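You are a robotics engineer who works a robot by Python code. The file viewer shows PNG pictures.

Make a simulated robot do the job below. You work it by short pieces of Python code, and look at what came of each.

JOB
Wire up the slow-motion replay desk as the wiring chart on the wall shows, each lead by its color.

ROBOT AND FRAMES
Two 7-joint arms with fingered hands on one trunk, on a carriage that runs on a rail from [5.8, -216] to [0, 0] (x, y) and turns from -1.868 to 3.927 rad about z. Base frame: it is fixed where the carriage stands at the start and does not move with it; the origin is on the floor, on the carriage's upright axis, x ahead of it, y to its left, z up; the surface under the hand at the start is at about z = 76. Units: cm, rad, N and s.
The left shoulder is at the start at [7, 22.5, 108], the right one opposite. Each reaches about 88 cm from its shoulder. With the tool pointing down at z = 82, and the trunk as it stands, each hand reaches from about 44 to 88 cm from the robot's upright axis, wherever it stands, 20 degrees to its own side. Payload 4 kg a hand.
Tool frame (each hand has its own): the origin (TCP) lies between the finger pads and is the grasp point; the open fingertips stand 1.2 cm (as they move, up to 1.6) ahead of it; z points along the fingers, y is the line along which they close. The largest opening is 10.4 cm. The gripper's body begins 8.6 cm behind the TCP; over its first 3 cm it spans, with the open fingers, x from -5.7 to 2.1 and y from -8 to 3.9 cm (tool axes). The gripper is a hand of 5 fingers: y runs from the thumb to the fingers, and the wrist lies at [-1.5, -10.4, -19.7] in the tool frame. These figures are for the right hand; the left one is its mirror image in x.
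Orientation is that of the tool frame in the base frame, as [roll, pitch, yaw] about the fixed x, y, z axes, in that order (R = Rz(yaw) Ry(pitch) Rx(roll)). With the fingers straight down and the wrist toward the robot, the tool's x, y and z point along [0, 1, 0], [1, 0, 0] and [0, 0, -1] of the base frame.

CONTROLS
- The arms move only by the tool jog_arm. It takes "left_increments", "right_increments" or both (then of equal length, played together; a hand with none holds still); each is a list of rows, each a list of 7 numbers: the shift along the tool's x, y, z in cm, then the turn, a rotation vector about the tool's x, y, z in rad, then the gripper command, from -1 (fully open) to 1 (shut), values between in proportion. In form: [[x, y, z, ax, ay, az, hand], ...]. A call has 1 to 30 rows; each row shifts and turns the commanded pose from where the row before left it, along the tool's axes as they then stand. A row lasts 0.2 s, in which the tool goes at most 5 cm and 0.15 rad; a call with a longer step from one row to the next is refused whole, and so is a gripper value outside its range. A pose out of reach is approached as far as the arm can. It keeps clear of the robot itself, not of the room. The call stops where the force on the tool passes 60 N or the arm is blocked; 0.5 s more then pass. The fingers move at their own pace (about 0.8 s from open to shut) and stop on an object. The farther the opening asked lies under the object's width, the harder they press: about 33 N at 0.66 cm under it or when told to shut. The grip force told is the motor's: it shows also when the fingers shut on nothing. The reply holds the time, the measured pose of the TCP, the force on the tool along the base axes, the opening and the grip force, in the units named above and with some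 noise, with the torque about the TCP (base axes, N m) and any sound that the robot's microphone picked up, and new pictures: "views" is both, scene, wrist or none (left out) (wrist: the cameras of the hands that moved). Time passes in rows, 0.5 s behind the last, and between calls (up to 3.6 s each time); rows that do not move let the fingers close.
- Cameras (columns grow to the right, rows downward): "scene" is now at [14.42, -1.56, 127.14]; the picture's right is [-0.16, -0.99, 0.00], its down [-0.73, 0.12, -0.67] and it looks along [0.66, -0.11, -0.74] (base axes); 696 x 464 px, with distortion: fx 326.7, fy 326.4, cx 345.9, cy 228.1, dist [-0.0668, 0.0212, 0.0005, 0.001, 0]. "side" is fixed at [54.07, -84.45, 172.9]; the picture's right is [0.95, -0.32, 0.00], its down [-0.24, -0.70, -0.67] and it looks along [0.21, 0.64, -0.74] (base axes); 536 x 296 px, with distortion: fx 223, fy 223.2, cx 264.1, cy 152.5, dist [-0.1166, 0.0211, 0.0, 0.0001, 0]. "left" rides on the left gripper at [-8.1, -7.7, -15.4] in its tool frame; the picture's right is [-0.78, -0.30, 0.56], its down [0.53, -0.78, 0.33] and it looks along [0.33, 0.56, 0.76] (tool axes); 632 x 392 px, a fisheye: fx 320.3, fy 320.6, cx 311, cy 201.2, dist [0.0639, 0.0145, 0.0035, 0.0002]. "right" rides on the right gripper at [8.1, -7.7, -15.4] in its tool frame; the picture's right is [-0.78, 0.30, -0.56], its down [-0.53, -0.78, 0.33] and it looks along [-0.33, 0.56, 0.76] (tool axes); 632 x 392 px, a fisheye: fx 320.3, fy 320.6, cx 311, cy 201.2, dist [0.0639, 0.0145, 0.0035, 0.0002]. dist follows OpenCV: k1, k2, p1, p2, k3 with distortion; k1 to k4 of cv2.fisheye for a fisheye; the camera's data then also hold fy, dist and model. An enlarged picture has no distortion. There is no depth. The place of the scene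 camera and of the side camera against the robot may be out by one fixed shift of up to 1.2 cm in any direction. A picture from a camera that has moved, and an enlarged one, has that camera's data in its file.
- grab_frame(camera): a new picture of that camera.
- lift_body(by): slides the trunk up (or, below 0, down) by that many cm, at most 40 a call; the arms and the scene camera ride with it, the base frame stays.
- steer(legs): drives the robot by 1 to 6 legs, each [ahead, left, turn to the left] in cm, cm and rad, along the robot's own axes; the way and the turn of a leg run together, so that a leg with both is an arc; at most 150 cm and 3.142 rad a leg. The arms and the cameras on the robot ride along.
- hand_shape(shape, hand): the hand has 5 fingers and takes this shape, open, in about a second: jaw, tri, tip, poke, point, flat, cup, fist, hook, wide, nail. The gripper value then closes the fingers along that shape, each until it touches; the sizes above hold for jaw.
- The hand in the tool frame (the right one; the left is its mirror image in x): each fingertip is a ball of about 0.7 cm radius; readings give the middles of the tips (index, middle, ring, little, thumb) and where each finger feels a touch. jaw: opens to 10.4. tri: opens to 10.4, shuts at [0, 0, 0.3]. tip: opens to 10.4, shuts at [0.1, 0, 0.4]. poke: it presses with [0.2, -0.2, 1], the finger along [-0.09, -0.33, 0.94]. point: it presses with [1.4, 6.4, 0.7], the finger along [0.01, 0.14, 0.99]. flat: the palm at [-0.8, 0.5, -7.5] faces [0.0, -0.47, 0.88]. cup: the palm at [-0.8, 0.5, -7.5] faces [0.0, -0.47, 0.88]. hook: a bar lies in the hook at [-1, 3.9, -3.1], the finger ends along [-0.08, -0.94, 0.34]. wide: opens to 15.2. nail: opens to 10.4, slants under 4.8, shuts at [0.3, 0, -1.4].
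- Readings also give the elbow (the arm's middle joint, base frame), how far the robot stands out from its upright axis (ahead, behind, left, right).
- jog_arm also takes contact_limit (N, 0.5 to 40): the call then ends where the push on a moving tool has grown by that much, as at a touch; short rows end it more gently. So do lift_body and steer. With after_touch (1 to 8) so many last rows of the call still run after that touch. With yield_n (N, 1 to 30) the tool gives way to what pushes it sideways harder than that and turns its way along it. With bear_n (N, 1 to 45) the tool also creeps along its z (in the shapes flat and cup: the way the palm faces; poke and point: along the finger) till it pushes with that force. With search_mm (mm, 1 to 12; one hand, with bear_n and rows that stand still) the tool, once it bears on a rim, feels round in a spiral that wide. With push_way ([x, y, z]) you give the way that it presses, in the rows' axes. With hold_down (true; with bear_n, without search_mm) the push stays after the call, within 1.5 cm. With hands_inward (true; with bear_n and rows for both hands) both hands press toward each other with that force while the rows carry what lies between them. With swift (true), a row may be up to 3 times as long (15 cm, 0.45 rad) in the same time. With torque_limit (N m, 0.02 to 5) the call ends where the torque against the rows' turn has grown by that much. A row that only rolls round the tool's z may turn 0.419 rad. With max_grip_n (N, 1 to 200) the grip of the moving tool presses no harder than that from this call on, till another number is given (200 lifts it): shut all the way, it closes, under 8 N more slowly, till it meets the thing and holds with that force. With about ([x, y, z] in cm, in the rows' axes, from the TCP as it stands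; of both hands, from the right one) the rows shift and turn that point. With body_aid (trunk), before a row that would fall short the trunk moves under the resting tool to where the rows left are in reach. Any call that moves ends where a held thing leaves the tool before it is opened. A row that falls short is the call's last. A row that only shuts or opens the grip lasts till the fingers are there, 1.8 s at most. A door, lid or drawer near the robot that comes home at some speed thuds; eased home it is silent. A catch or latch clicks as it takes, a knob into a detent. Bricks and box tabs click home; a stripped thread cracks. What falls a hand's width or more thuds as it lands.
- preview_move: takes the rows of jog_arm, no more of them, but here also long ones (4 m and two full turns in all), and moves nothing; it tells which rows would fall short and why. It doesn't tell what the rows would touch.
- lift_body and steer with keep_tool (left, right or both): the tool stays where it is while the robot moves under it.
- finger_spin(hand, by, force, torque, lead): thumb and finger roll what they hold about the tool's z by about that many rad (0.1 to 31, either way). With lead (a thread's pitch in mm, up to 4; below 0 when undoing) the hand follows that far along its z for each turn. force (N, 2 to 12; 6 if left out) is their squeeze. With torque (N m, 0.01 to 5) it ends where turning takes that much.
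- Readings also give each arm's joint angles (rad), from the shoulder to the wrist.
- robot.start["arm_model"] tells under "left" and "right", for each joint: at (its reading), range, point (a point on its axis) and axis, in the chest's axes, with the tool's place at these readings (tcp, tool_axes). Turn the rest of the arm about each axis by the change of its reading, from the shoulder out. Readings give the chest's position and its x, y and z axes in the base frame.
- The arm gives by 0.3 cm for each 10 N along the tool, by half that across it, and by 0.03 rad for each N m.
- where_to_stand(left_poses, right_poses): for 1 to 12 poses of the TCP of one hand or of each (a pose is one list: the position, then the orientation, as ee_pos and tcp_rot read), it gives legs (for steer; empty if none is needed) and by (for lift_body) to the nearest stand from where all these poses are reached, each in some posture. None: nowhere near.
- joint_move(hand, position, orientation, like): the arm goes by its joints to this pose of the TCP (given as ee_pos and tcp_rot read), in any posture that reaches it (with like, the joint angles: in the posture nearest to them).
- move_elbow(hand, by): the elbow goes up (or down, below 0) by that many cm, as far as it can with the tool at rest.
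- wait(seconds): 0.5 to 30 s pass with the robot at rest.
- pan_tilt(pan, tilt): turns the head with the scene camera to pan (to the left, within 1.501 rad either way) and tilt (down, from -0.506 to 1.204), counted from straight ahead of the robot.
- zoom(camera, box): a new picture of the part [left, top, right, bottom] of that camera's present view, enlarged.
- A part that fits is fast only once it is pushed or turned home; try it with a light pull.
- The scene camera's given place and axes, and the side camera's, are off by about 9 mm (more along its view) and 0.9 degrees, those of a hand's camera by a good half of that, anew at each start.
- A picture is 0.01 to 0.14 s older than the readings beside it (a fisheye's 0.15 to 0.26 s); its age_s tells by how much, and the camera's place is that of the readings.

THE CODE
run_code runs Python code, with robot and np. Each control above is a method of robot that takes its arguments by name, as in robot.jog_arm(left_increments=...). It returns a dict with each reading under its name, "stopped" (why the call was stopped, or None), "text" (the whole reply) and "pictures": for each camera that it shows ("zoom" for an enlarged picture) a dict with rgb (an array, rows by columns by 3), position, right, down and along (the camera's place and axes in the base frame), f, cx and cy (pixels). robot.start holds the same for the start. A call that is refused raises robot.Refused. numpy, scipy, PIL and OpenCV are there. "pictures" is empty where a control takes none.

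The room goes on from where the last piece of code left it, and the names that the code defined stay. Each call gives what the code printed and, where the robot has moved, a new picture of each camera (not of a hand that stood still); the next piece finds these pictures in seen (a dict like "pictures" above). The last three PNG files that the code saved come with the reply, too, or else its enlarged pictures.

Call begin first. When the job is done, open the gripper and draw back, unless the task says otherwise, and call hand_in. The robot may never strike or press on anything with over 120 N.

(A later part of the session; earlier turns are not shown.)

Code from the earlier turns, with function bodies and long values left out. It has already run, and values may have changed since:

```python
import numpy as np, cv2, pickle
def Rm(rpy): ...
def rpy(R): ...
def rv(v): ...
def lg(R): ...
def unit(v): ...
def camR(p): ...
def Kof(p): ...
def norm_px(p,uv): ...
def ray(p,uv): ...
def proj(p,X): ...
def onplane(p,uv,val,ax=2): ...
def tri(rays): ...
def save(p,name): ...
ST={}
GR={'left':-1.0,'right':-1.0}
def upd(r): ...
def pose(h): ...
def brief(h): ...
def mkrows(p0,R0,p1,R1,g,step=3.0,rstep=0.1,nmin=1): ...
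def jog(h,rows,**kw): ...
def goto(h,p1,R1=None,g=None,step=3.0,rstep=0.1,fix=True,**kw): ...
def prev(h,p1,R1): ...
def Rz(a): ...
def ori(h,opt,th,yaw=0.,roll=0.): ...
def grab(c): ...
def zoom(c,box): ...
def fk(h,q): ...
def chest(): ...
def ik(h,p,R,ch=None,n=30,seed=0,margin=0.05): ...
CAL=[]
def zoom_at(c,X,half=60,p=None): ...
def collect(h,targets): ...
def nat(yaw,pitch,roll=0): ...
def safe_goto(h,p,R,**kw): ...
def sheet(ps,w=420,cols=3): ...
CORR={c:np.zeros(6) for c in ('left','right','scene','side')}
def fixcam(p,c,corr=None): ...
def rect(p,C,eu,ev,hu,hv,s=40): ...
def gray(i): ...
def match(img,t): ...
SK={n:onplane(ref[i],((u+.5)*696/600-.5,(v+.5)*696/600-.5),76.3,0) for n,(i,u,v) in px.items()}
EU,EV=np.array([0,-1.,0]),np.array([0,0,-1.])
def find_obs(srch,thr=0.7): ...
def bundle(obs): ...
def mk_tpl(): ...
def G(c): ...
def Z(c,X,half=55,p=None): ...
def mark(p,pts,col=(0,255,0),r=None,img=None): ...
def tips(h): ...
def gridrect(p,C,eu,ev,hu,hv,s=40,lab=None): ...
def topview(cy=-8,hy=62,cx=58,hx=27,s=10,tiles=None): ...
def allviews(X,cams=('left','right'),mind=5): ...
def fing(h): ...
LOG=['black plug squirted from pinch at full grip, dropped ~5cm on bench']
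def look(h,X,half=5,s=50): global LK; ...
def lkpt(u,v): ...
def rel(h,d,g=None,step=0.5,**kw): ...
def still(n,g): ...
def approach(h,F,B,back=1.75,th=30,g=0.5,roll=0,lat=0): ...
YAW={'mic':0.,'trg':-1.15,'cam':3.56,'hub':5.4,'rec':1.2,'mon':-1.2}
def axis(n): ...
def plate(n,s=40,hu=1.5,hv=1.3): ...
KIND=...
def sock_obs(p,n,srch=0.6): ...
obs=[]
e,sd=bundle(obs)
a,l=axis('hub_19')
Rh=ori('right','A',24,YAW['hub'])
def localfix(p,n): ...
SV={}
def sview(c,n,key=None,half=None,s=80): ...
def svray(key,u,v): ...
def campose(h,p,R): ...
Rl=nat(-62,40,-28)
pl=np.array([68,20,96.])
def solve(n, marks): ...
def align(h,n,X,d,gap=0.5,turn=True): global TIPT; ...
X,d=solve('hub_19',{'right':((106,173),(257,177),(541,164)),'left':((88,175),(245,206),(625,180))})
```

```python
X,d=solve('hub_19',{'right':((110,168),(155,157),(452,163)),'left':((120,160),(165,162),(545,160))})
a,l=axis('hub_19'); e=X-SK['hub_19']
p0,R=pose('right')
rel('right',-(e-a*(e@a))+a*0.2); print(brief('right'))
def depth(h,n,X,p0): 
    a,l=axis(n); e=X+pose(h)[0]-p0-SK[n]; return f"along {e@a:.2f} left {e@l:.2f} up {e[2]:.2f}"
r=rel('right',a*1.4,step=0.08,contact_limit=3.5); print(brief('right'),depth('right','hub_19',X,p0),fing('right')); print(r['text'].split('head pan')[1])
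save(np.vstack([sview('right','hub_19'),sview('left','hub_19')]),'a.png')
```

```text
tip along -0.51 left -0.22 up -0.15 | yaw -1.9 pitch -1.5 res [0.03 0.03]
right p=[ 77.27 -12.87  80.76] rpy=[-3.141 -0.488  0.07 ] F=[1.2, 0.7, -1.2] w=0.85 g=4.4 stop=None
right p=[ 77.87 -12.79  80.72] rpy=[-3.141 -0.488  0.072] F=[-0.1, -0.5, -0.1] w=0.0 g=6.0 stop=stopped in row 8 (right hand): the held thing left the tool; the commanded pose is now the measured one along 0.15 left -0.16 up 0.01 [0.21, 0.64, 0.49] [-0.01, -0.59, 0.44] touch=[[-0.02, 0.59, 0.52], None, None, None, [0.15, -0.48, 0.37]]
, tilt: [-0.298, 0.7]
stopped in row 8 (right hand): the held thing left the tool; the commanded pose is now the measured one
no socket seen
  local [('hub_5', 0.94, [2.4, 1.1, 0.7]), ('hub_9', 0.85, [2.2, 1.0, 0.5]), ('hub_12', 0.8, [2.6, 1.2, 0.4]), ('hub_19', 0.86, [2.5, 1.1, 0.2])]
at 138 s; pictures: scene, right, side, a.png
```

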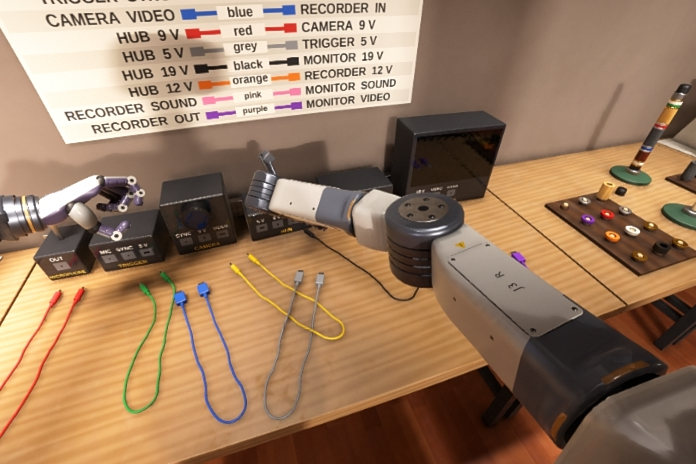

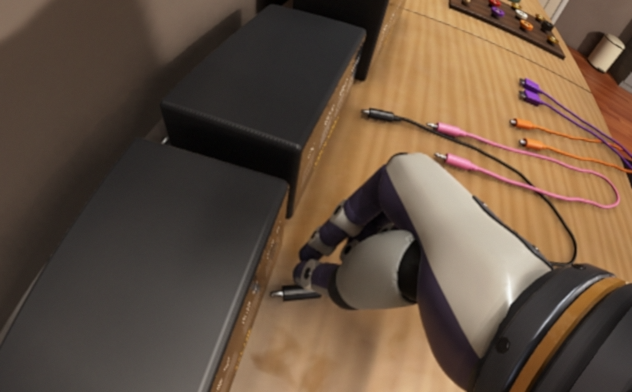

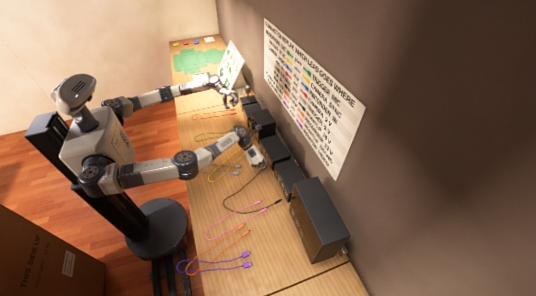

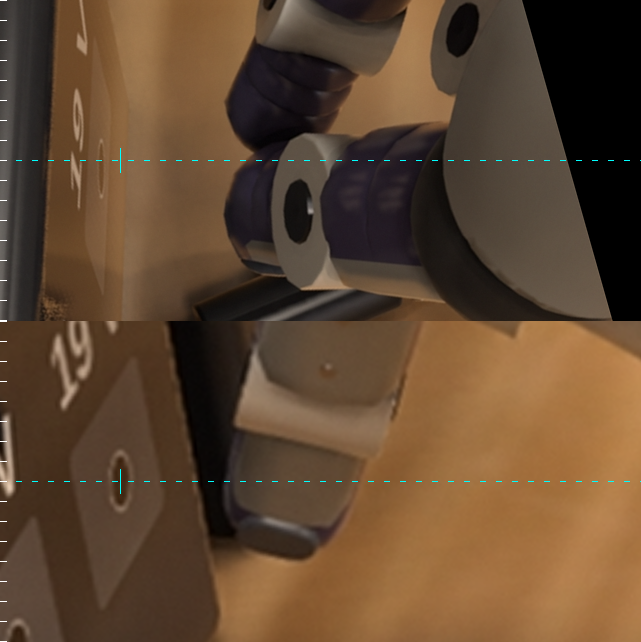

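```python
LOG.append('black plug slipped at first insertion try, dropped ~4cm on bench')
rel('right',[-4,0,3],g=0.4,step=1)
goto('right',[72.5,-14,83],ori('right','A',30,20))
save(look('right',[77,-13.5,76.7]),'a.png')
pl,Rl_=pose('left'); save(Z('left',pl+Rl_@[0,0,-1.5],70),'b.png')
```

```text
at 142 s; pictures: scene, right, side, a.png, b.png
```

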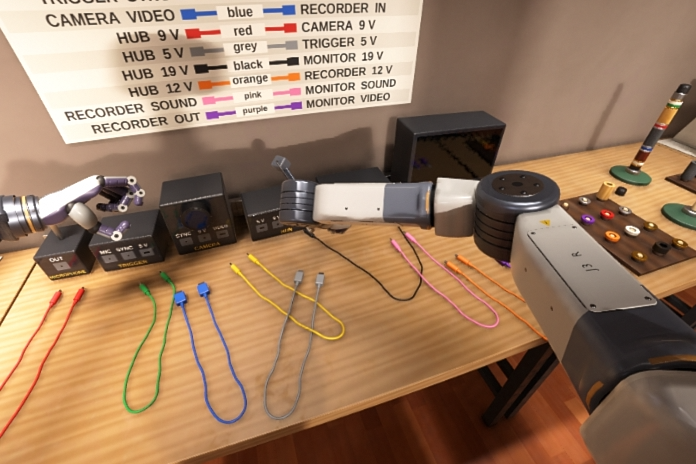

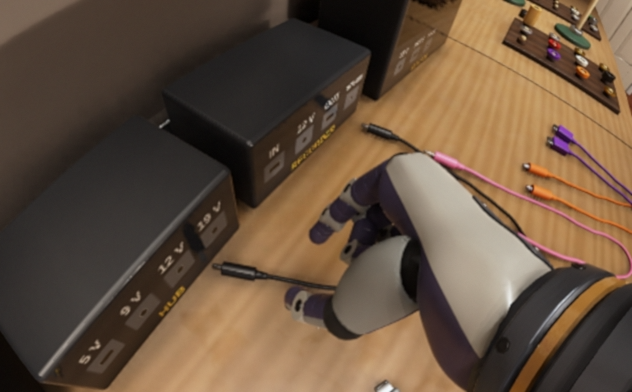

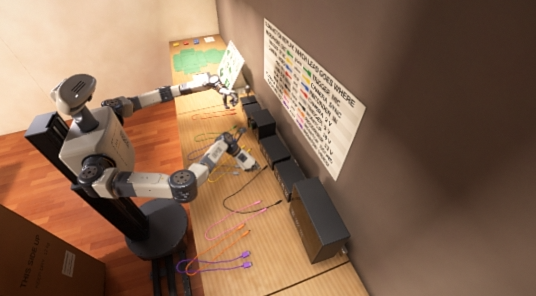

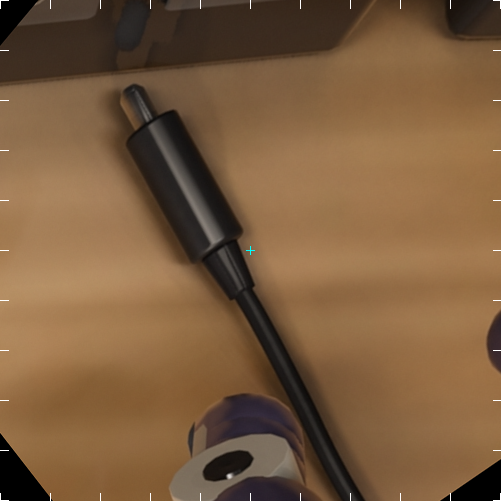

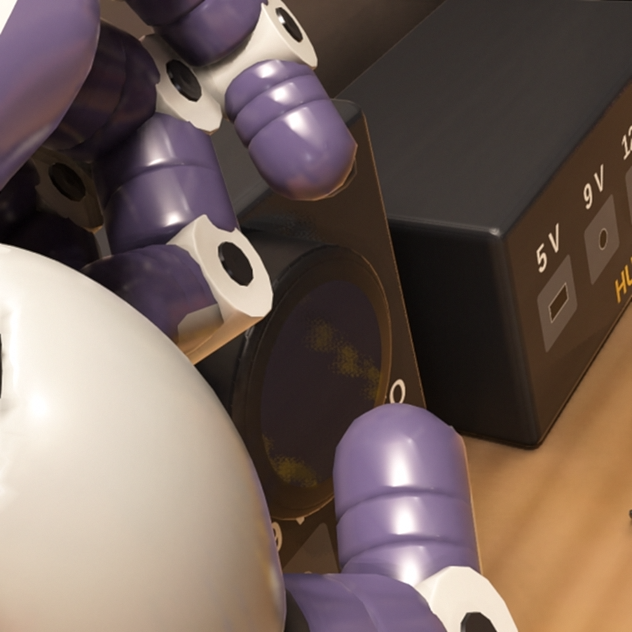

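```python
F,B=lkpt(152,124),lkpt(217,249); d=unit(F-B)
R=ori('right','A',32,17); P=F-d*2.35; P[2]=78.2
goto('right',P+[-0.5,0,2.5],R,g=0.5,fix=False); goto('right',P,R,step=0.8,contact_limit=4); print(brief('right'))
rel('right',[0,0,-1.3],step=0.12,contact_limit=2.5); print(brief('right'))
jog('right',still(1,1.0),max_grip_n=8); print(brief('right'))
rel('right',[-1,0,0.6],step=0.4); print(brief('right'))
goto('right',[68,-19,78],ori('right','A',30,8),step=1,rstep=0.04); print(brief('right'))
rel('right',[0,0,-0.55],step=0.15,contact_limit=2.5); print(brief('right'))
jog('right',still(2,0.5))
goto('right',[64.5,-19,83],step=1.5,fix=False)
upd(robot.hand_shape(shape='nail',hand='right')); GR['right']=-1
jog('right',still(1,0.5)); print(brief('right'),fing('right'))
save(look('right',[68,-19,76.7]),'a.png')
save(Z('left',pose('right')[0],53),'b.png')
```

```text
right p=[ 77.21 -12.82  78.1 ] rpy=[ 3.137 -0.563  0.296] F=[0.0, -0.3, 0.4] w=2.51 g=0.0 stop=None
right p=[ 77.37 -12.77  77.22] rpy=[ 3.137 -0.563  0.296] F=[-0.6, 0.4, -0.3] w=2.54 g=0.1 stop=stopped in row 10 (right hand): the force on the tool changed by as much as was asked; the commanded pose now lies on the row's line, as far along as the tool got
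right p=[ 77.38 -12.76  77.23] rpy=[ 3.137 -0.563  0.296] F=[0.2, -0.2, 0.6] w=0.63 g=7.8 stop=None
right p=[ 76.4  -12.86  77.85] rpy=[ 3.137 -0.564  0.296] F=[0.5, 0.3, 1.6] w=0.39 g=3.6 stop=None
STOPPED stopped in row 4 (right hand): the held thing left the tool; the commanded pose is now the measured one
right p=[ 74.43 -14.21  77.84] rpy=[ 3.141 -0.558  0.259] F=[0.7, 0.6, -0.1] w=0.01 g=5.1 stop=stopped in row 4 (right hand): the held thing left the tool; the commanded pose is now the measured one
right p=[ 74.49 -14.33  77.37] rpy=[ 3.141 -0.56   0.261] F=[0.5, 0.4, 0.9] w=0.01 g=8.3 stop=None
right p=[ 64.58 -18.91  83.17] rpy=[ 3.141 -0.56   0.261] F=[0.7, 0.9, -0.1] w=2.67 g=0.0 stop=None [0.14, 2.01, -1.38] [0.24, -2.07, -1.44] touch=[[-0.04, 0.38, 0.54], None, None, None, [0.02, -0.68, 0.47]]
at 159 s; pictures: scene, right, side, a.png, b.png
```

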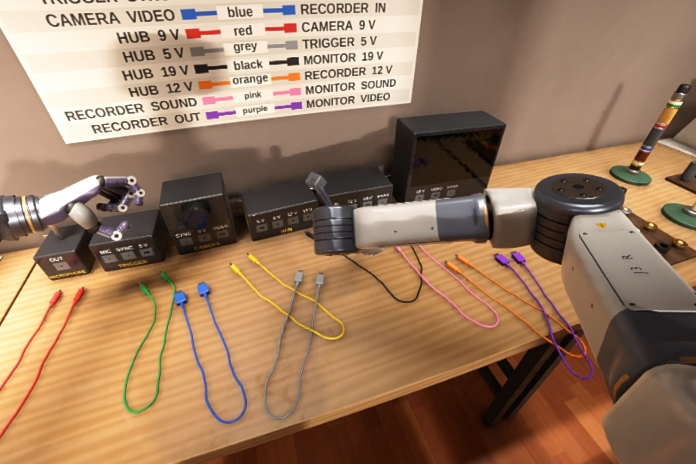

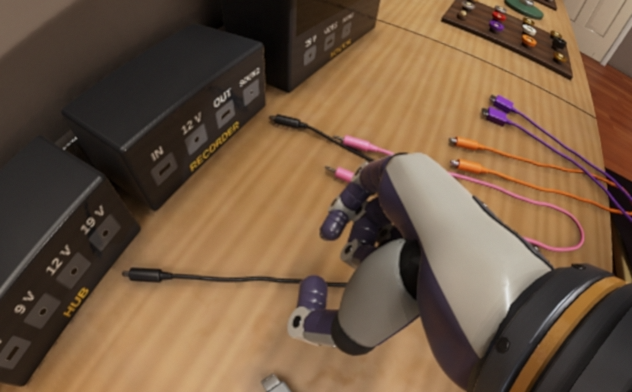

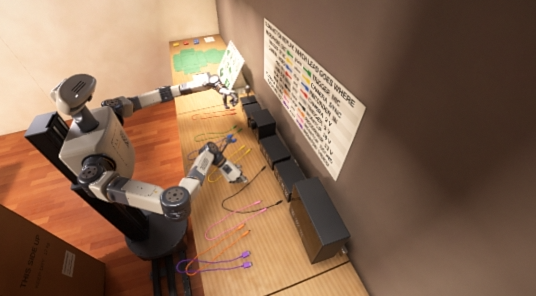

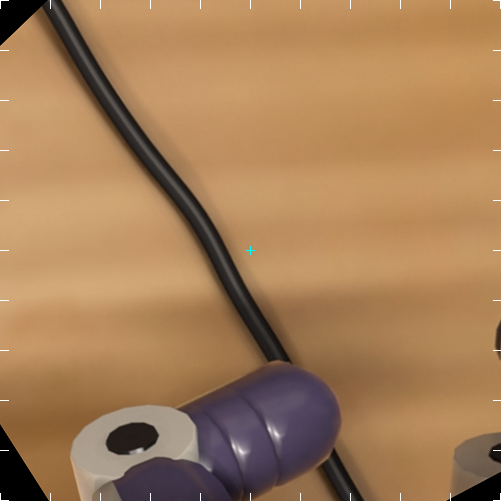

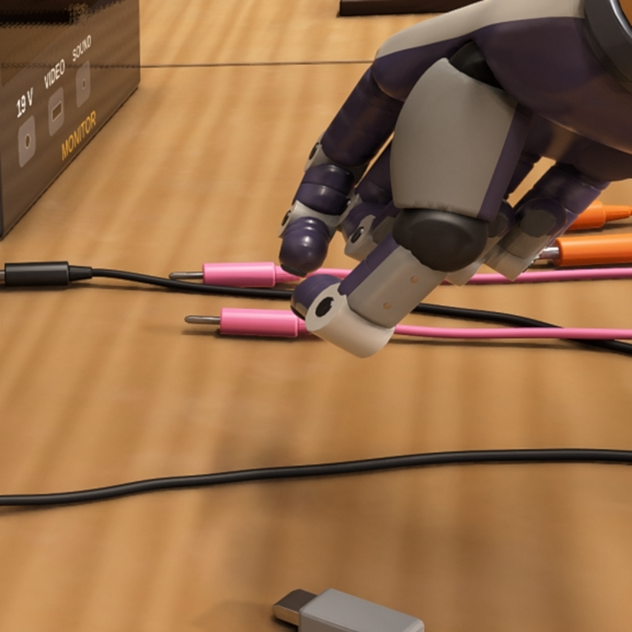

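```python
goto('right',[72.5,-14.5,82],ori('right','A',20,20))
save(look('right',[76,-13.5,76.7]),'a.png')
upd(robot.pan_tilt(pan=0.3,tilt=0.6))
pl,Rl_=pose('left'); s1=Z('scene',pl,58)
s2=Z('left',pose('right')[0],53)
save(sheet([mark(s1,tips('left'),r=0.7),s2],632,2),'b.png')
print(ST['left_fingertips'])
```

```text
[[-0.22, 2.36, -1.42], [0.84, -0.35, -4.7], [2.48, -0.69, -5.5], [3.54, -0.81, -6.33], [-0.17, -2.27, -1.51]]
at 163 s; pictures: scene, right, side, a.png, b.png
```

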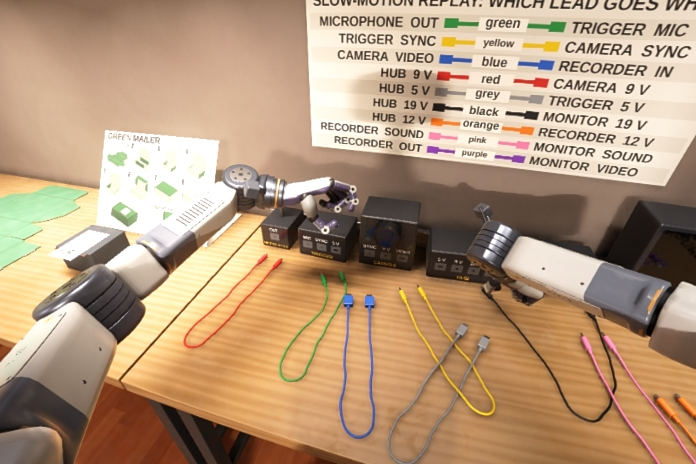

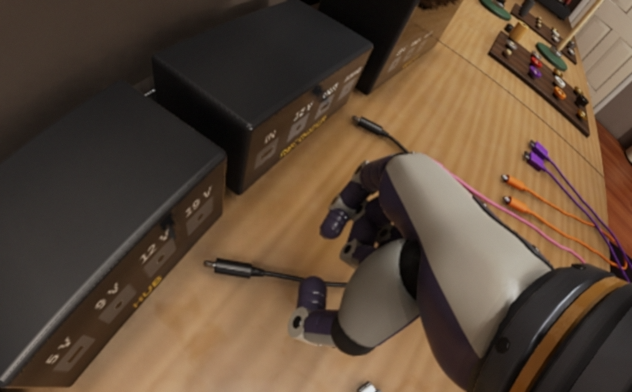

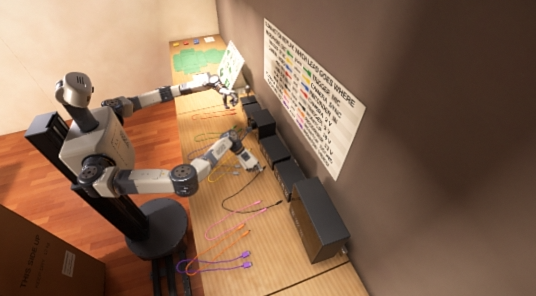

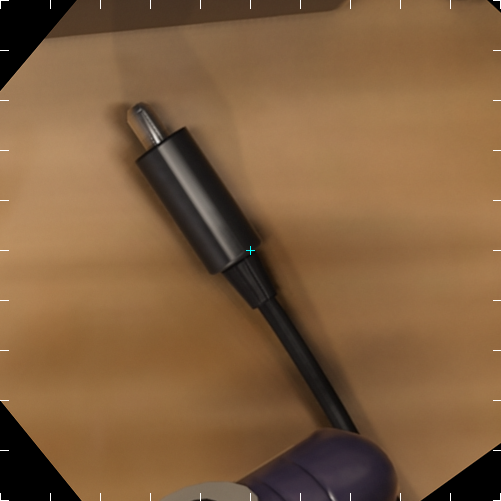

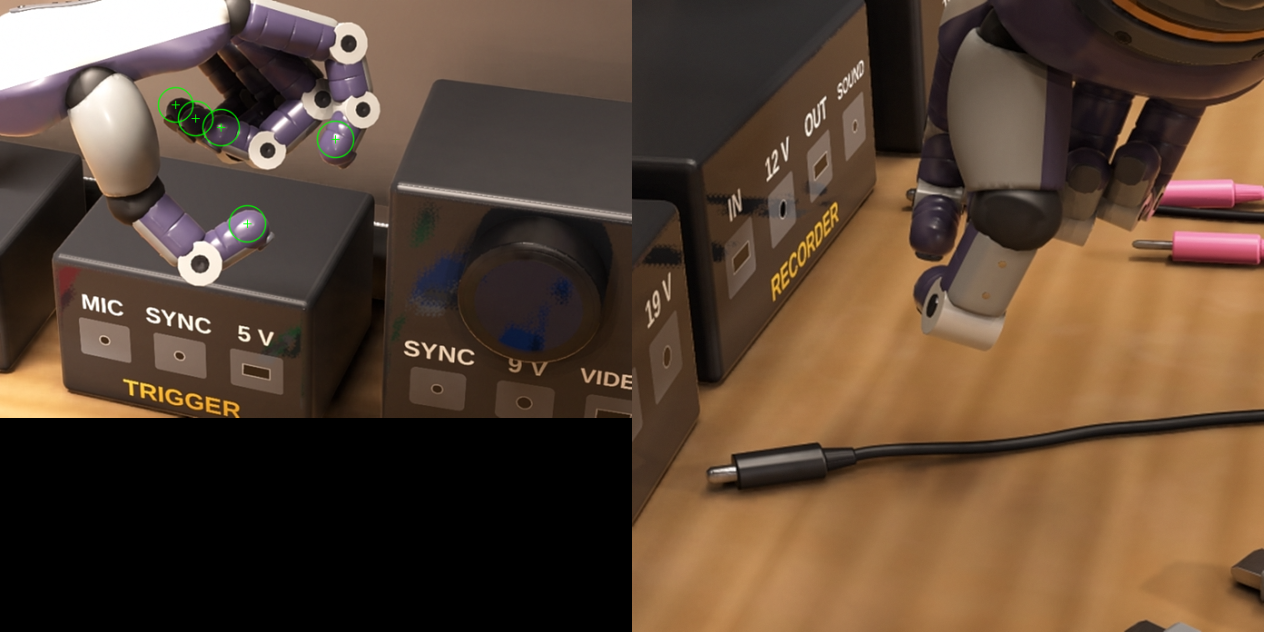

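```python
goto('right',[64.5,-31.5,82],ori('right','A',15,5))
save(look('right',[68,-32,76.65]),'a.png')
```

```text
at 165 s; pictures: scene, right, side, a.png
```

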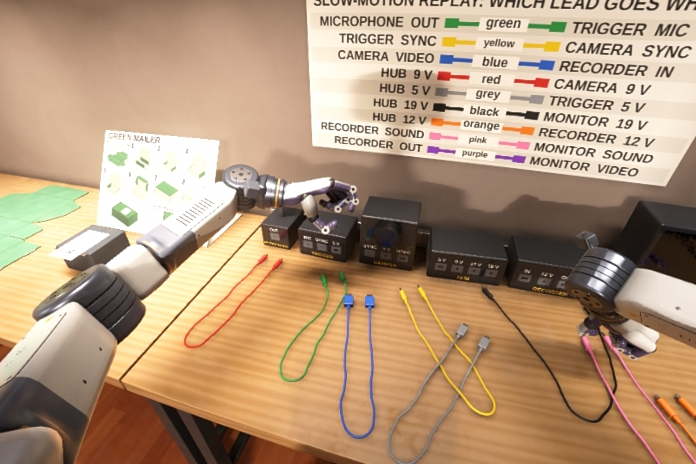

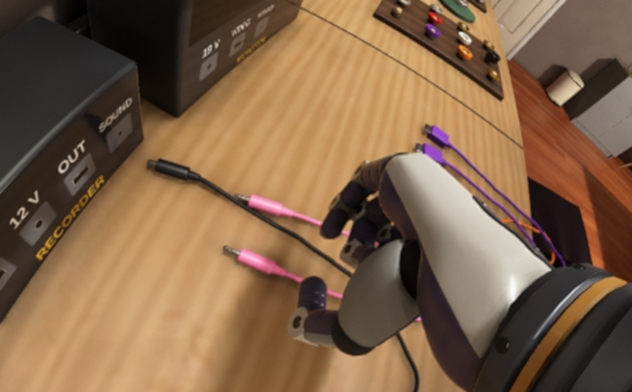

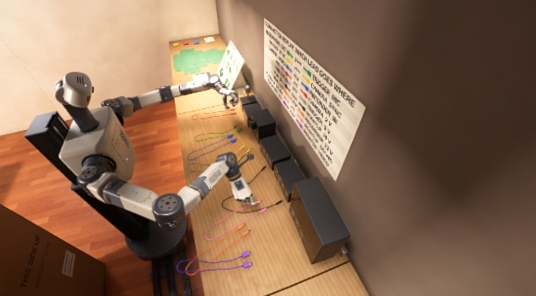

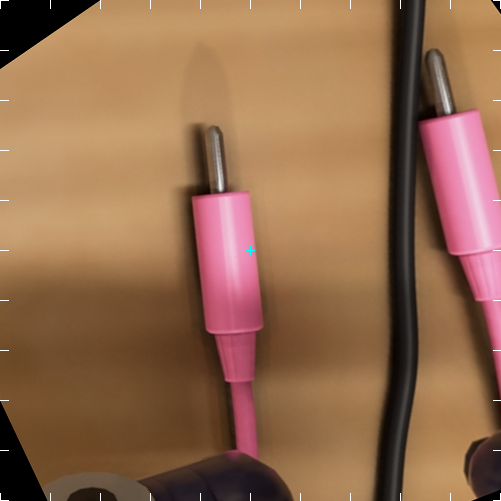

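```python
def fine(h,p1,R1=None,tol=0.035,n=5,**kw):
    # closed loop on the measured pose, for the last fraction of a millimetre
    R1=pose(h)[1] if R1 is None else R1
    for i in range(n):
        p,R=pose(h)
        if np.linalg.norm(p-p1)<tol and np.linalg.norm(lg(R.T@R1))<0.007: break
        r=jog(h,mkrows(p,R,p1,R1,GR[h],0.4,0.04),**kw)
        if r['stopped']: print('STOPPED',r['stopped']); break
    return np.linalg.norm(pose(h)[0]-p1)
F,B=lkpt(221,195),lkpt(235,331); d=unit(F-B); yaw=np.degrees(np.arctan2(d[1],d[0]))
R=ori('right','A',15,yaw); NT=np.array([0.25,0,-1.45])
C=F-d*1.5; C[2]=77.7; P=C-R@NT
goto('right',P+[0,0,2],R,g=0.55,fix=False); goto('right',P,R,step=0.8,contact_limit=4); print(yaw,brief('right'))
rel('right',[0,0,-1.2],step=0.12,contact_limit=2.5); print(brief('right'),fing('right'),np.array(tips('right'))[[0,4]])
dn=list(R.T@[0,0,-1.])
a0=Z('right',C,60)
r=jog('right',still(4,0.55),bear_n=3,push_way=dn); print(brief('right'),fing('right'))
r=jog('right',still(8,1.0),bear_n=3,push_way=dn,max_grip_n=5); print(brief('right'),fing('right'),np.array(tips('right'))[[0,4]])
rel('right',[0,0,1.2],step=0.4); print(brief('right'),fing('right'))
a=Z('right',C+[0,0,1],55); b=Z('left',C,53)
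save(sheet([a0,a,b],500,3),'b.png')
```

```text
5.877392606643088 right p=[ 67.71 -31.41  76.15] rpy=[ 3.14  -0.26   0.106] F=[-0.2, 0.2, -0.2] w=2.35 g=0.1 stop=None
right p=[ 67.71 -31.42  75.35] rpy=[ 3.14  -0.26   0.108] F=[-0.2, 0.0, 0.6] w=2.36 g=0.0 stop=stopped in row 9 (right hand): the force on the tool changed by as much as was asked; the commanded pose now lies on the row's line, as far along as the tool got [0.33, 1.96, -1.33] [0.23, -1.98, -1.44] touch=[[-0.21, 1.43, -0.68], None, None, None, None] [[ 67.897 -33.369  76.723]
 [ 67.35  -29.465  76.798]]
right p=[ 67.69 -31.42  75.33] rpy=[ 3.14  -0.262  0.108] F=[-0.9, -0.4, 4.3] w=2.3 g=0.0 stop=None [0.35, 1.85, -1.44] [0.28, -1.95, -1.52] touch=[[-0.18, 1.43, -0.77], None, None, None, [-0.18, -2.21, -0.85]]
right p=[ 67.69 -31.43  75.31] rpy=[ 3.14  -0.262  0.106] F=[-0.2, -0.6, 2.4] w=0.56 g=4.9 stop=None [0.45, 0.79, -1.37] [0.3, -1.32, -1.43] touch=[[0.27, 0.38, -1.3], None, None, None, [0.16, -0.67, -1.17]] [[ 67.852 -32.205  76.751]
 [ 67.47  -30.124  76.767]]
right p=[ 67.72 -31.54  76.34] rpy=[ 3.14  -0.26   0.106] F=[-0.3, -0.1, -1.3] w=0.55 g=3.2 stop=None [0.36, 0.85, -1.36] [0.3, -1.32, -1.43] touch=[[0.34, 0.41, -1.14], None, None, None, [0.19, -0.75, -1.33]]
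at 174 s; pictures: scene, right, side, b.png
```

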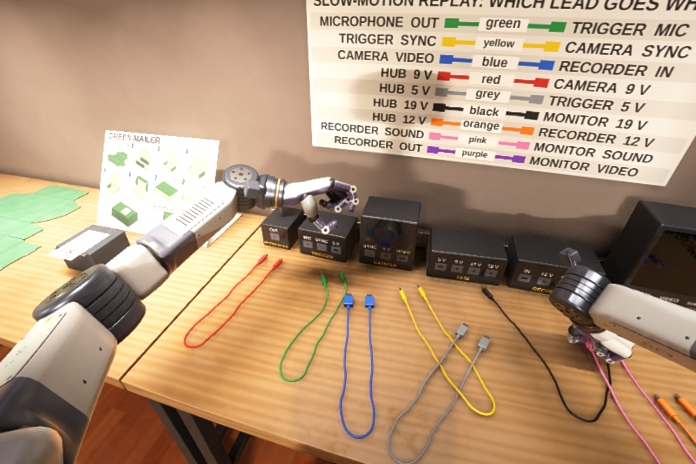

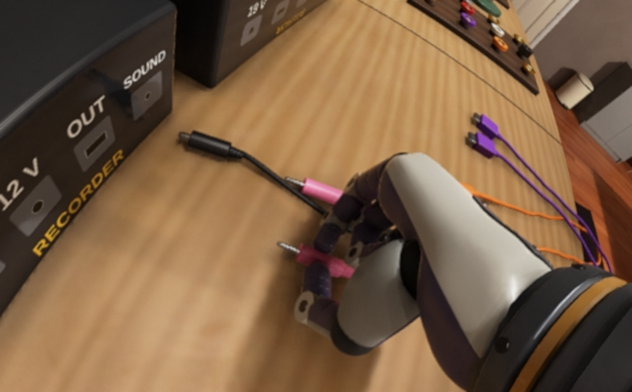

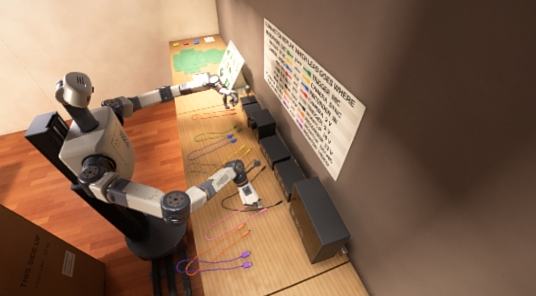

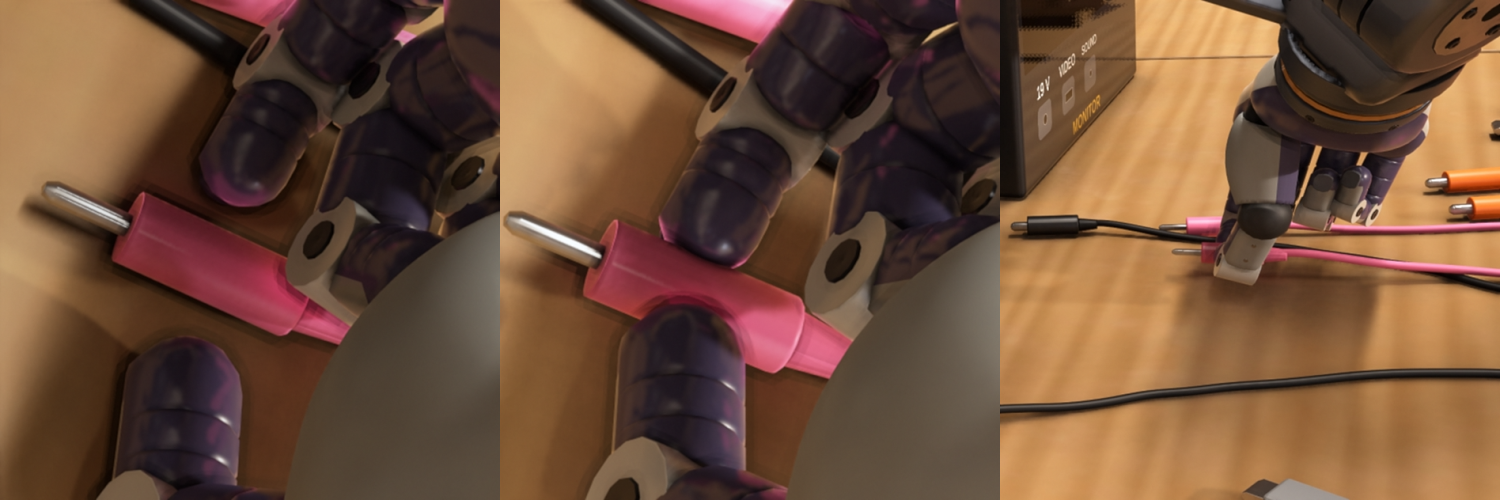

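```python
ims=[]
for f in (10,16,24):
    r=jog('right',still(10,1.0),max_grip_n=f); print(f,brief('right'),fing('right'))
    ims.append(Z('right',C+[0,0,1],55))
    if r['stopped']: break
save(sheet(ims,500,3),'b.png')
```

```text
10 right p=[ 67.71 -31.53  76.33] rpy=[ 3.14  -0.26   0.106] F=[0.1, -0.3, -0.1] w=0.54 g=4.6 stop=None [0.41, 0.78, -1.28] [0.3, -1.32, -1.43] touch=[[0.33, 0.4, -1.22], None, None, None, [0.16, -0.8, -1.37]]
16 right p=[ 67.72 -31.53  76.32] rpy=[ 3.14  -0.26   0.106] F=[0.5, 0.3, -0.4] w=0.44 g=7.1 stop=None [0.33, 0.75, -1.41] [0.35, -1.27, -1.49] touch=[[0.28, 0.33, -1.17], None, None, None, [0.23, -0.74, -1.34]]
24 right p=[ 67.72 -31.53  76.33] rpy=[ 3.14  -0.26   0.106] F=[0.1, 0.0, 0.0] w=0.4 g=10.4 stop=None [0.33, 0.75, -1.41] [0.35, -1.27, -1.49] touch=[[0.17, 0.33, -1.27], None, None, None, [0.32, -0.71, -1.26]]
at 181 s; pictures: scene, side, b.png
```

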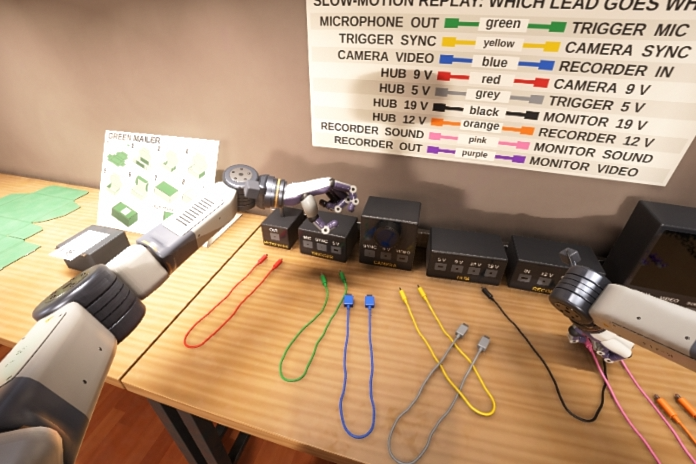

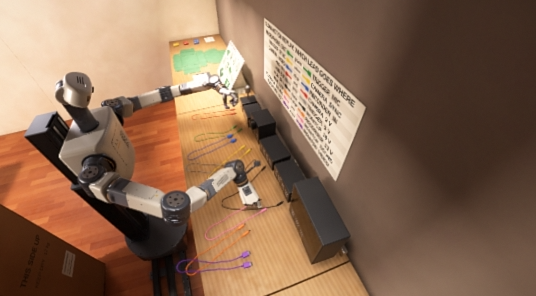

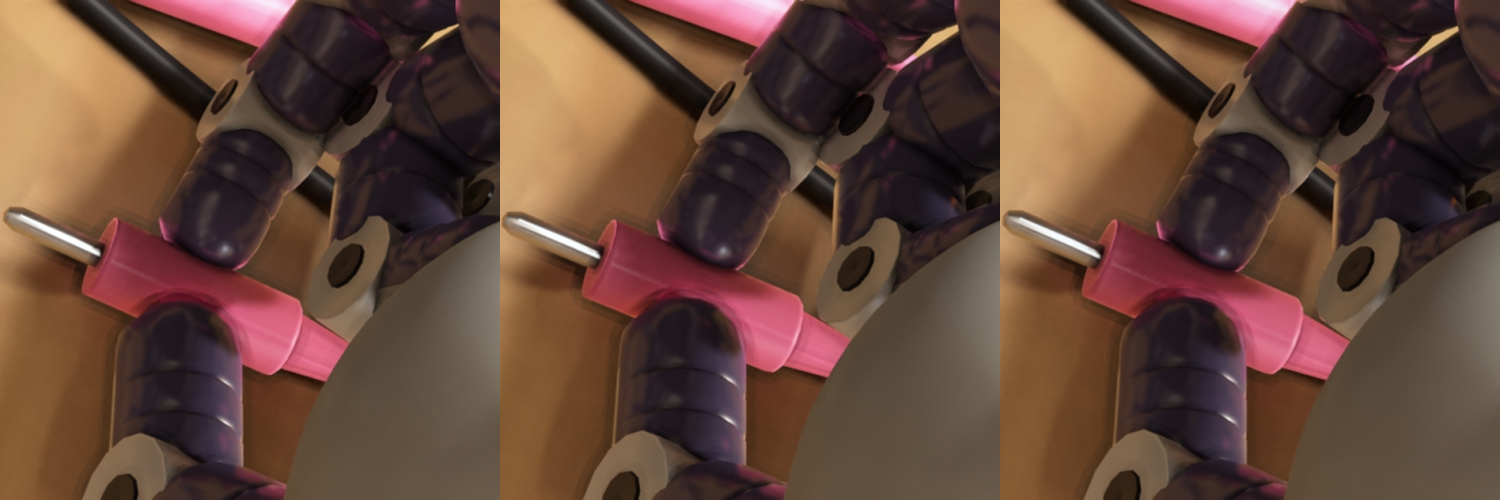

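```python
ims=[]
for f in (32,45,200):
    r=jog('right',still(15,1.0),max_grip_n=f); print(f,brief('right'),fing('right'))
    ims.append(Z('right',C+[0,0,1],55))
    if r['stopped']: break
save(sheet(ims,500,3),'b.png')
```

```text
32 right p=[ 67.72 -31.54  76.33] rpy=[ 3.14  -0.26   0.106] F=[0.2, -0.5, -0.1] w=0.28 g=14.5 stop=None [0.51, 0.74, -1.28] [0.39, -1.2, -1.49] touch=[[0.41, 0.3, -1.22], None, None, None, [0.44, -0.7, -1.31]]
45 right p=[ 67.72 -31.53  76.33] rpy=[ 3.14  -0.26   0.106] F=[0.2, 0.3, 0.0] w=0.28 g=15.3 stop=None [0.51, 0.74, -1.28] [0.39, -1.2, -1.49] touch=[[0.36, 0.27, -1.21], None, None, None, [0.39, -0.61, -1.27]]
200 right p=[ 67.72 -31.53  76.33] rpy=[ 3.14  -0.26   0.106] F=[0.7, -0.5, 0.1] w=0.28 g=14.8 stop=None [0.51, 0.74, -1.28] [0.39, -1.2, -1.49] touch=[[0.36, 0.29, -1.16], None, None, None, [0.33, -0.76, -1.3]]
at 191 s; pictures: scene, side, b.png
```

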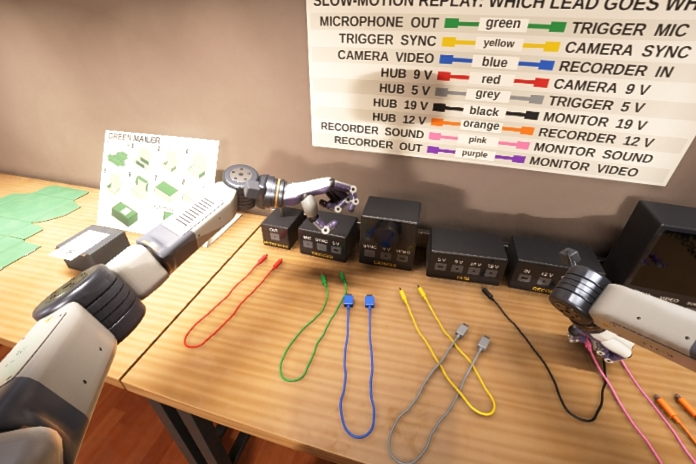

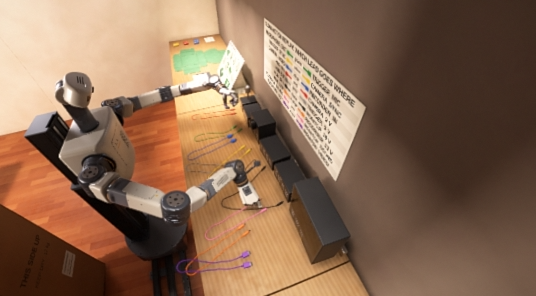

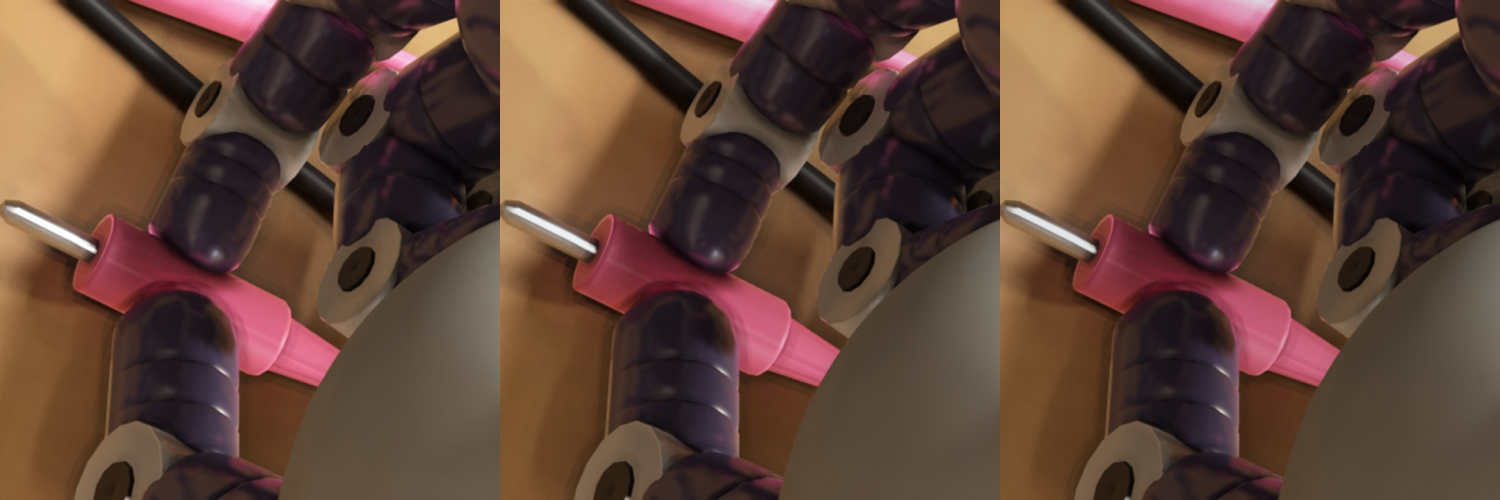

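```python
def upd(r):
    for h in ('left','right'):
        if h+'_ee_pos' in r: ST[h+'_touch']=None
    for k,v in r.items():
        if k!='pictures': ST[k]=v
    return r
class Halt(Exception): pass
def must(r):
    if r['stopped']: raise Halt(r['stopped'])
    return r
rel('right',[0,0,-0.9],step=0.15,contact_limit=2.5,max_grip_n=10)
jog('right',still(2,0.55)); rel('right',[0,0,5],step=1)
def nt(h): return np.array([0.3 if h=='right' else -0.3,0,-1.45])
def nailpick(h,F,B,th=22,back=1.55,yaw=None,g=0.55,grip=26,lift=1.2,roll=0,lat=0.):
    d=unit((F-B)*[1,1,0]); y0=np.degrees(np.arctan2(d[1],d[0])); yaw=y0 if yaw is None else yaw
    R=ori(h,'A',th,yaw,roll); C=F-d*back+lat*np.array([-d[1],d[0],0]); C[2]=77.6; P=C-R@nt(h)
    must(goto(h,P+[0,0,2.2],R,g=g,fix=False)); must(goto(h,P,R,step=0.6,contact_limit=4)); fine(h,P,R,tol=0.07,n=2)
    rel(h,[0,0,-1.3],step=0.12,contact_limit=2.5); dn=list(R.T@[0,0,-1.])
    jog(h,still(4,g),bear_n=3,push_way=dn)
    T=np.array(tips(h)); print('yaw',round(y0,1),'down',T[[0,4],2],ST[h+'_touch'])
    if T[[0,4],2].mean()>76.97: raise Halt('tips stand too high')
    jog(h,still(8,1.0),bear_n=3,push_way=dn,max_grip_n=6); print(brief(h),fing(h))
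    must(rel(h,[0,0,lift],step=0.4)); must(jog(h,still(4,1.0),max_grip_n=grip)); print(brief(h),fing(h))
    return C
goto('right',[72,-14.5,82],ori('right','A',22,20))
im=look('right',[76,-13.5,76.7]); save(im,'a.png')
p=fixcam(CAL[5]['pics'][0],'right'); s0=fixcam(CAL[15]['pics'][0],'scene')
print('monitor corners',onplane(s0,(527,175),80.4,0),onplane(s0,(637,175),79.9,0))
```

```text
monitor corners [ 80.4   -40.567  97.683] [ 79.9   -66.165  98.48 ]
at 198 s; pictures: scene, right, side, a.png
```

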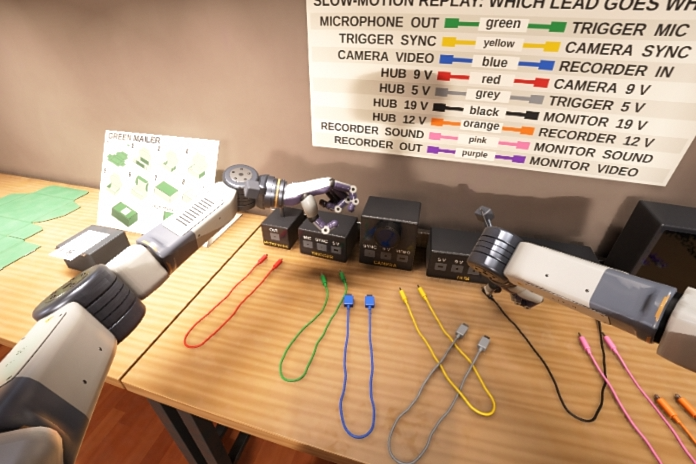

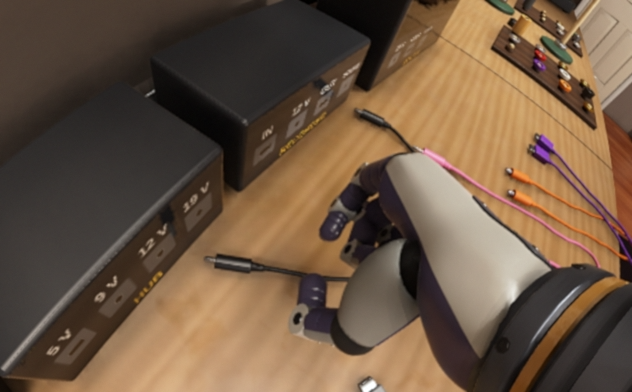

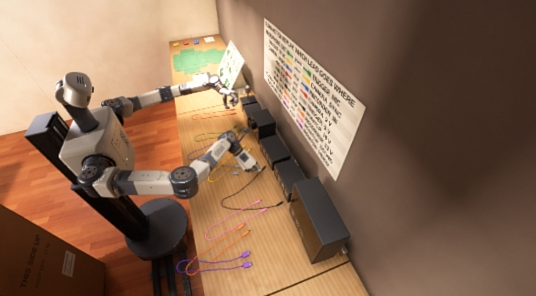

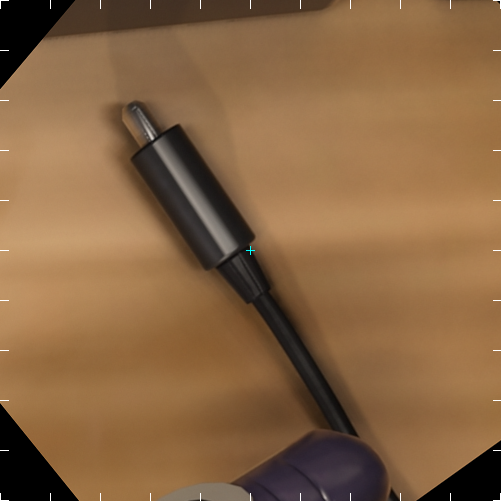

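```python
C=nailpick('right',lkpt(156,142),lkpt(230,255),th=22,yaw=27)
def present(h,n,th,gap=4.4,roll=0,dz=0.1):
    a,l=axis(n); R=ori(h,'A',th,YAW[n[:3]],roll); P=SK[n]-a*gap+[0,0,dz]-R@nt(h)
    must(goto(h,P,R,step=1.2,rstep=0.05)); print(brief(h),fing(h))
must(rel('right',[-2,0,1.5],step=0.6))
present('right','hub_19',22,gap=3.9)
save(np.vstack([sview('right','hub_19'),sview('left','hub_19')]),'a.png')
```

```text
yaw 33.2 down [76.639 76.79 ] [[-0.3, 1.96, -0.82], None, None, None, [-0.22, -2.25, -0.79]]
right p=[ 77.24 -12.33  75.27] rpy=[ 3.141 -0.381  0.475] F=[0.4, 0.1, 2.7] w=0.61 g=6.4 stop=None [0.41, 0.91, -1.44] [0.32, -1.27, -1.51] touch=[[0.2, 0.51, -1.21], None, None, None, [0.27, -0.75, -1.37]]
right p=[ 77.21 -12.31  76.42] rpy=[-3.14  -0.381  0.475] F=[-1.1, -0.2, 0.2] w=0.55 g=12.0 stop=None [0.5, 0.82, -1.4] [0.32, -1.27, -1.51] touch=[[0.5, 0.33, -1.2], None, None, None, [0.31, -0.85, -1.18]]
right p=[ 76.74 -12.95  78.57] rpy=[-3.139 -0.389  0.09 ] F=[-0.6, -0.5, 0.5] w=0.49 g=11.5 stop=None [0.42, 0.71, -1.44] [0.32, -1.27, -1.51] touch=[[0.34, 0.4, -1.19], None, None, None, [0.36, -0.87, -1.27]]
no socket seen
  local [('hub_5', 0.94, [2.9, 1.1, 1.1]), ('hub_9', 0.89, [2.7, 1.0, 0.9]), ('hub_12', 0.77, [3.0, 1.2, 0.8]), ('hub_19', 0.9, [2.8, 1.2, 0.5])]
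at 212 s; pictures: scene, right, side, a.png
```

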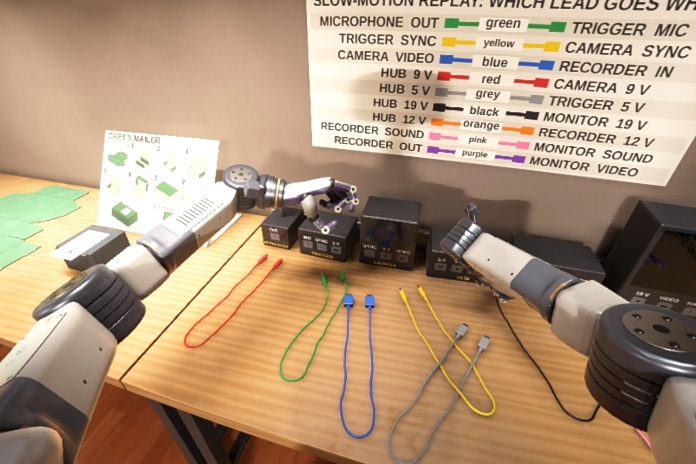

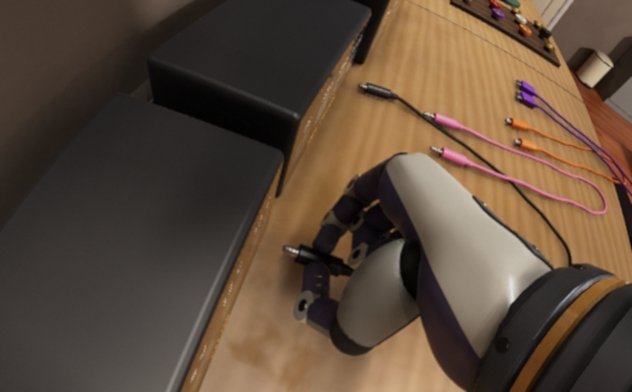

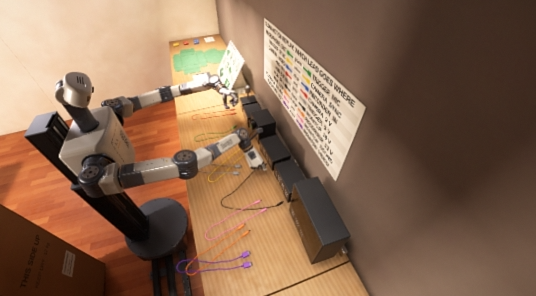

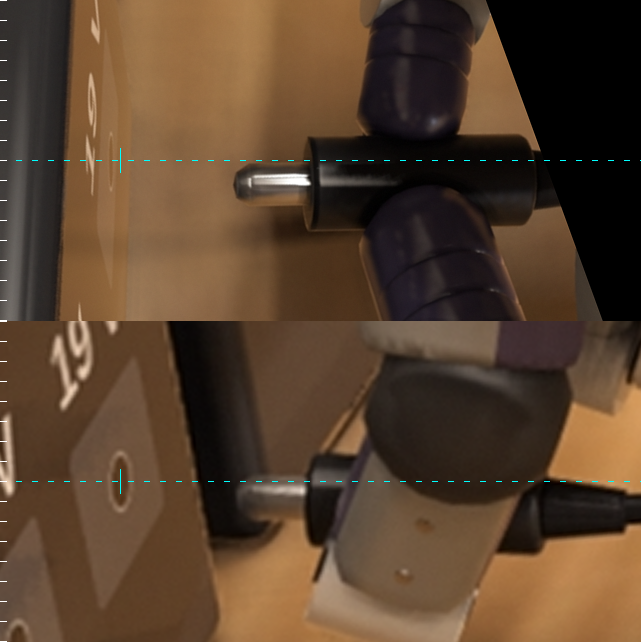

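```python
def align(h,n,X,d,gap=0.4,turn=True):
    a,l=axis(n); p,R=pose(h)
    Rc=rv(np.cross(d,a)) if turn else np.eye(3)
    p1=SK[n]-a*gap-Rc@(X-p)
    global TIPT; TIPT=R.T@(X-p)
    must(goto(h,p1,Rc@R,step=0.6,rstep=0.04,fix=False)); e=fine(h,p1,Rc@R); print('aligned',round(e,3),brief(h))
def where(h,n):
    a,l=axis(n); p,R=pose(h); e=p+R@TIPT-SK[n]; return np.array([e@a,e@l,e[2]]).round(2)
def two(h,n):
    o='left' if h=='right' else 'right'
    im=np.vstack([sview(h,n),sview(o,n)]); save(im,'a.png'); return im
X,d=solve('hub_19',{'right':((111,161),(235,183),(533,179)),'left':((120,160),(235,175),(627,188))})
align('right','hub_19',X,d,0.45); print(where('right','hub_19'))
two('right','hub_19');
```

```text
tip along -1.53 left 0.28 up -0.06 | yaw 2.5 pitch 3.7 res [0.02 0.02]
aligned 0.434 right p=[ 77.39 -13.27  78.69] rpy=[ 3.137 -0.324  0.049] F=[-0.1, -0.7, 0.3] w=0.46 g=11.9 stop=None
[-0.82 -0.19 -0.08]
no socket seen
  local [('hub_5', 0.94, [2.4, 1.1, 0.7]), ('hub_9', 0.91, [2.3, 1.0, 0.5]), ('hub_12', 0.84, [2.5, 1.2, 0.3]), ('hub_19', 0.8, [2.5, 1.2, 0.2])]
at 217 s; pictures: scene, right, side, a.png
```

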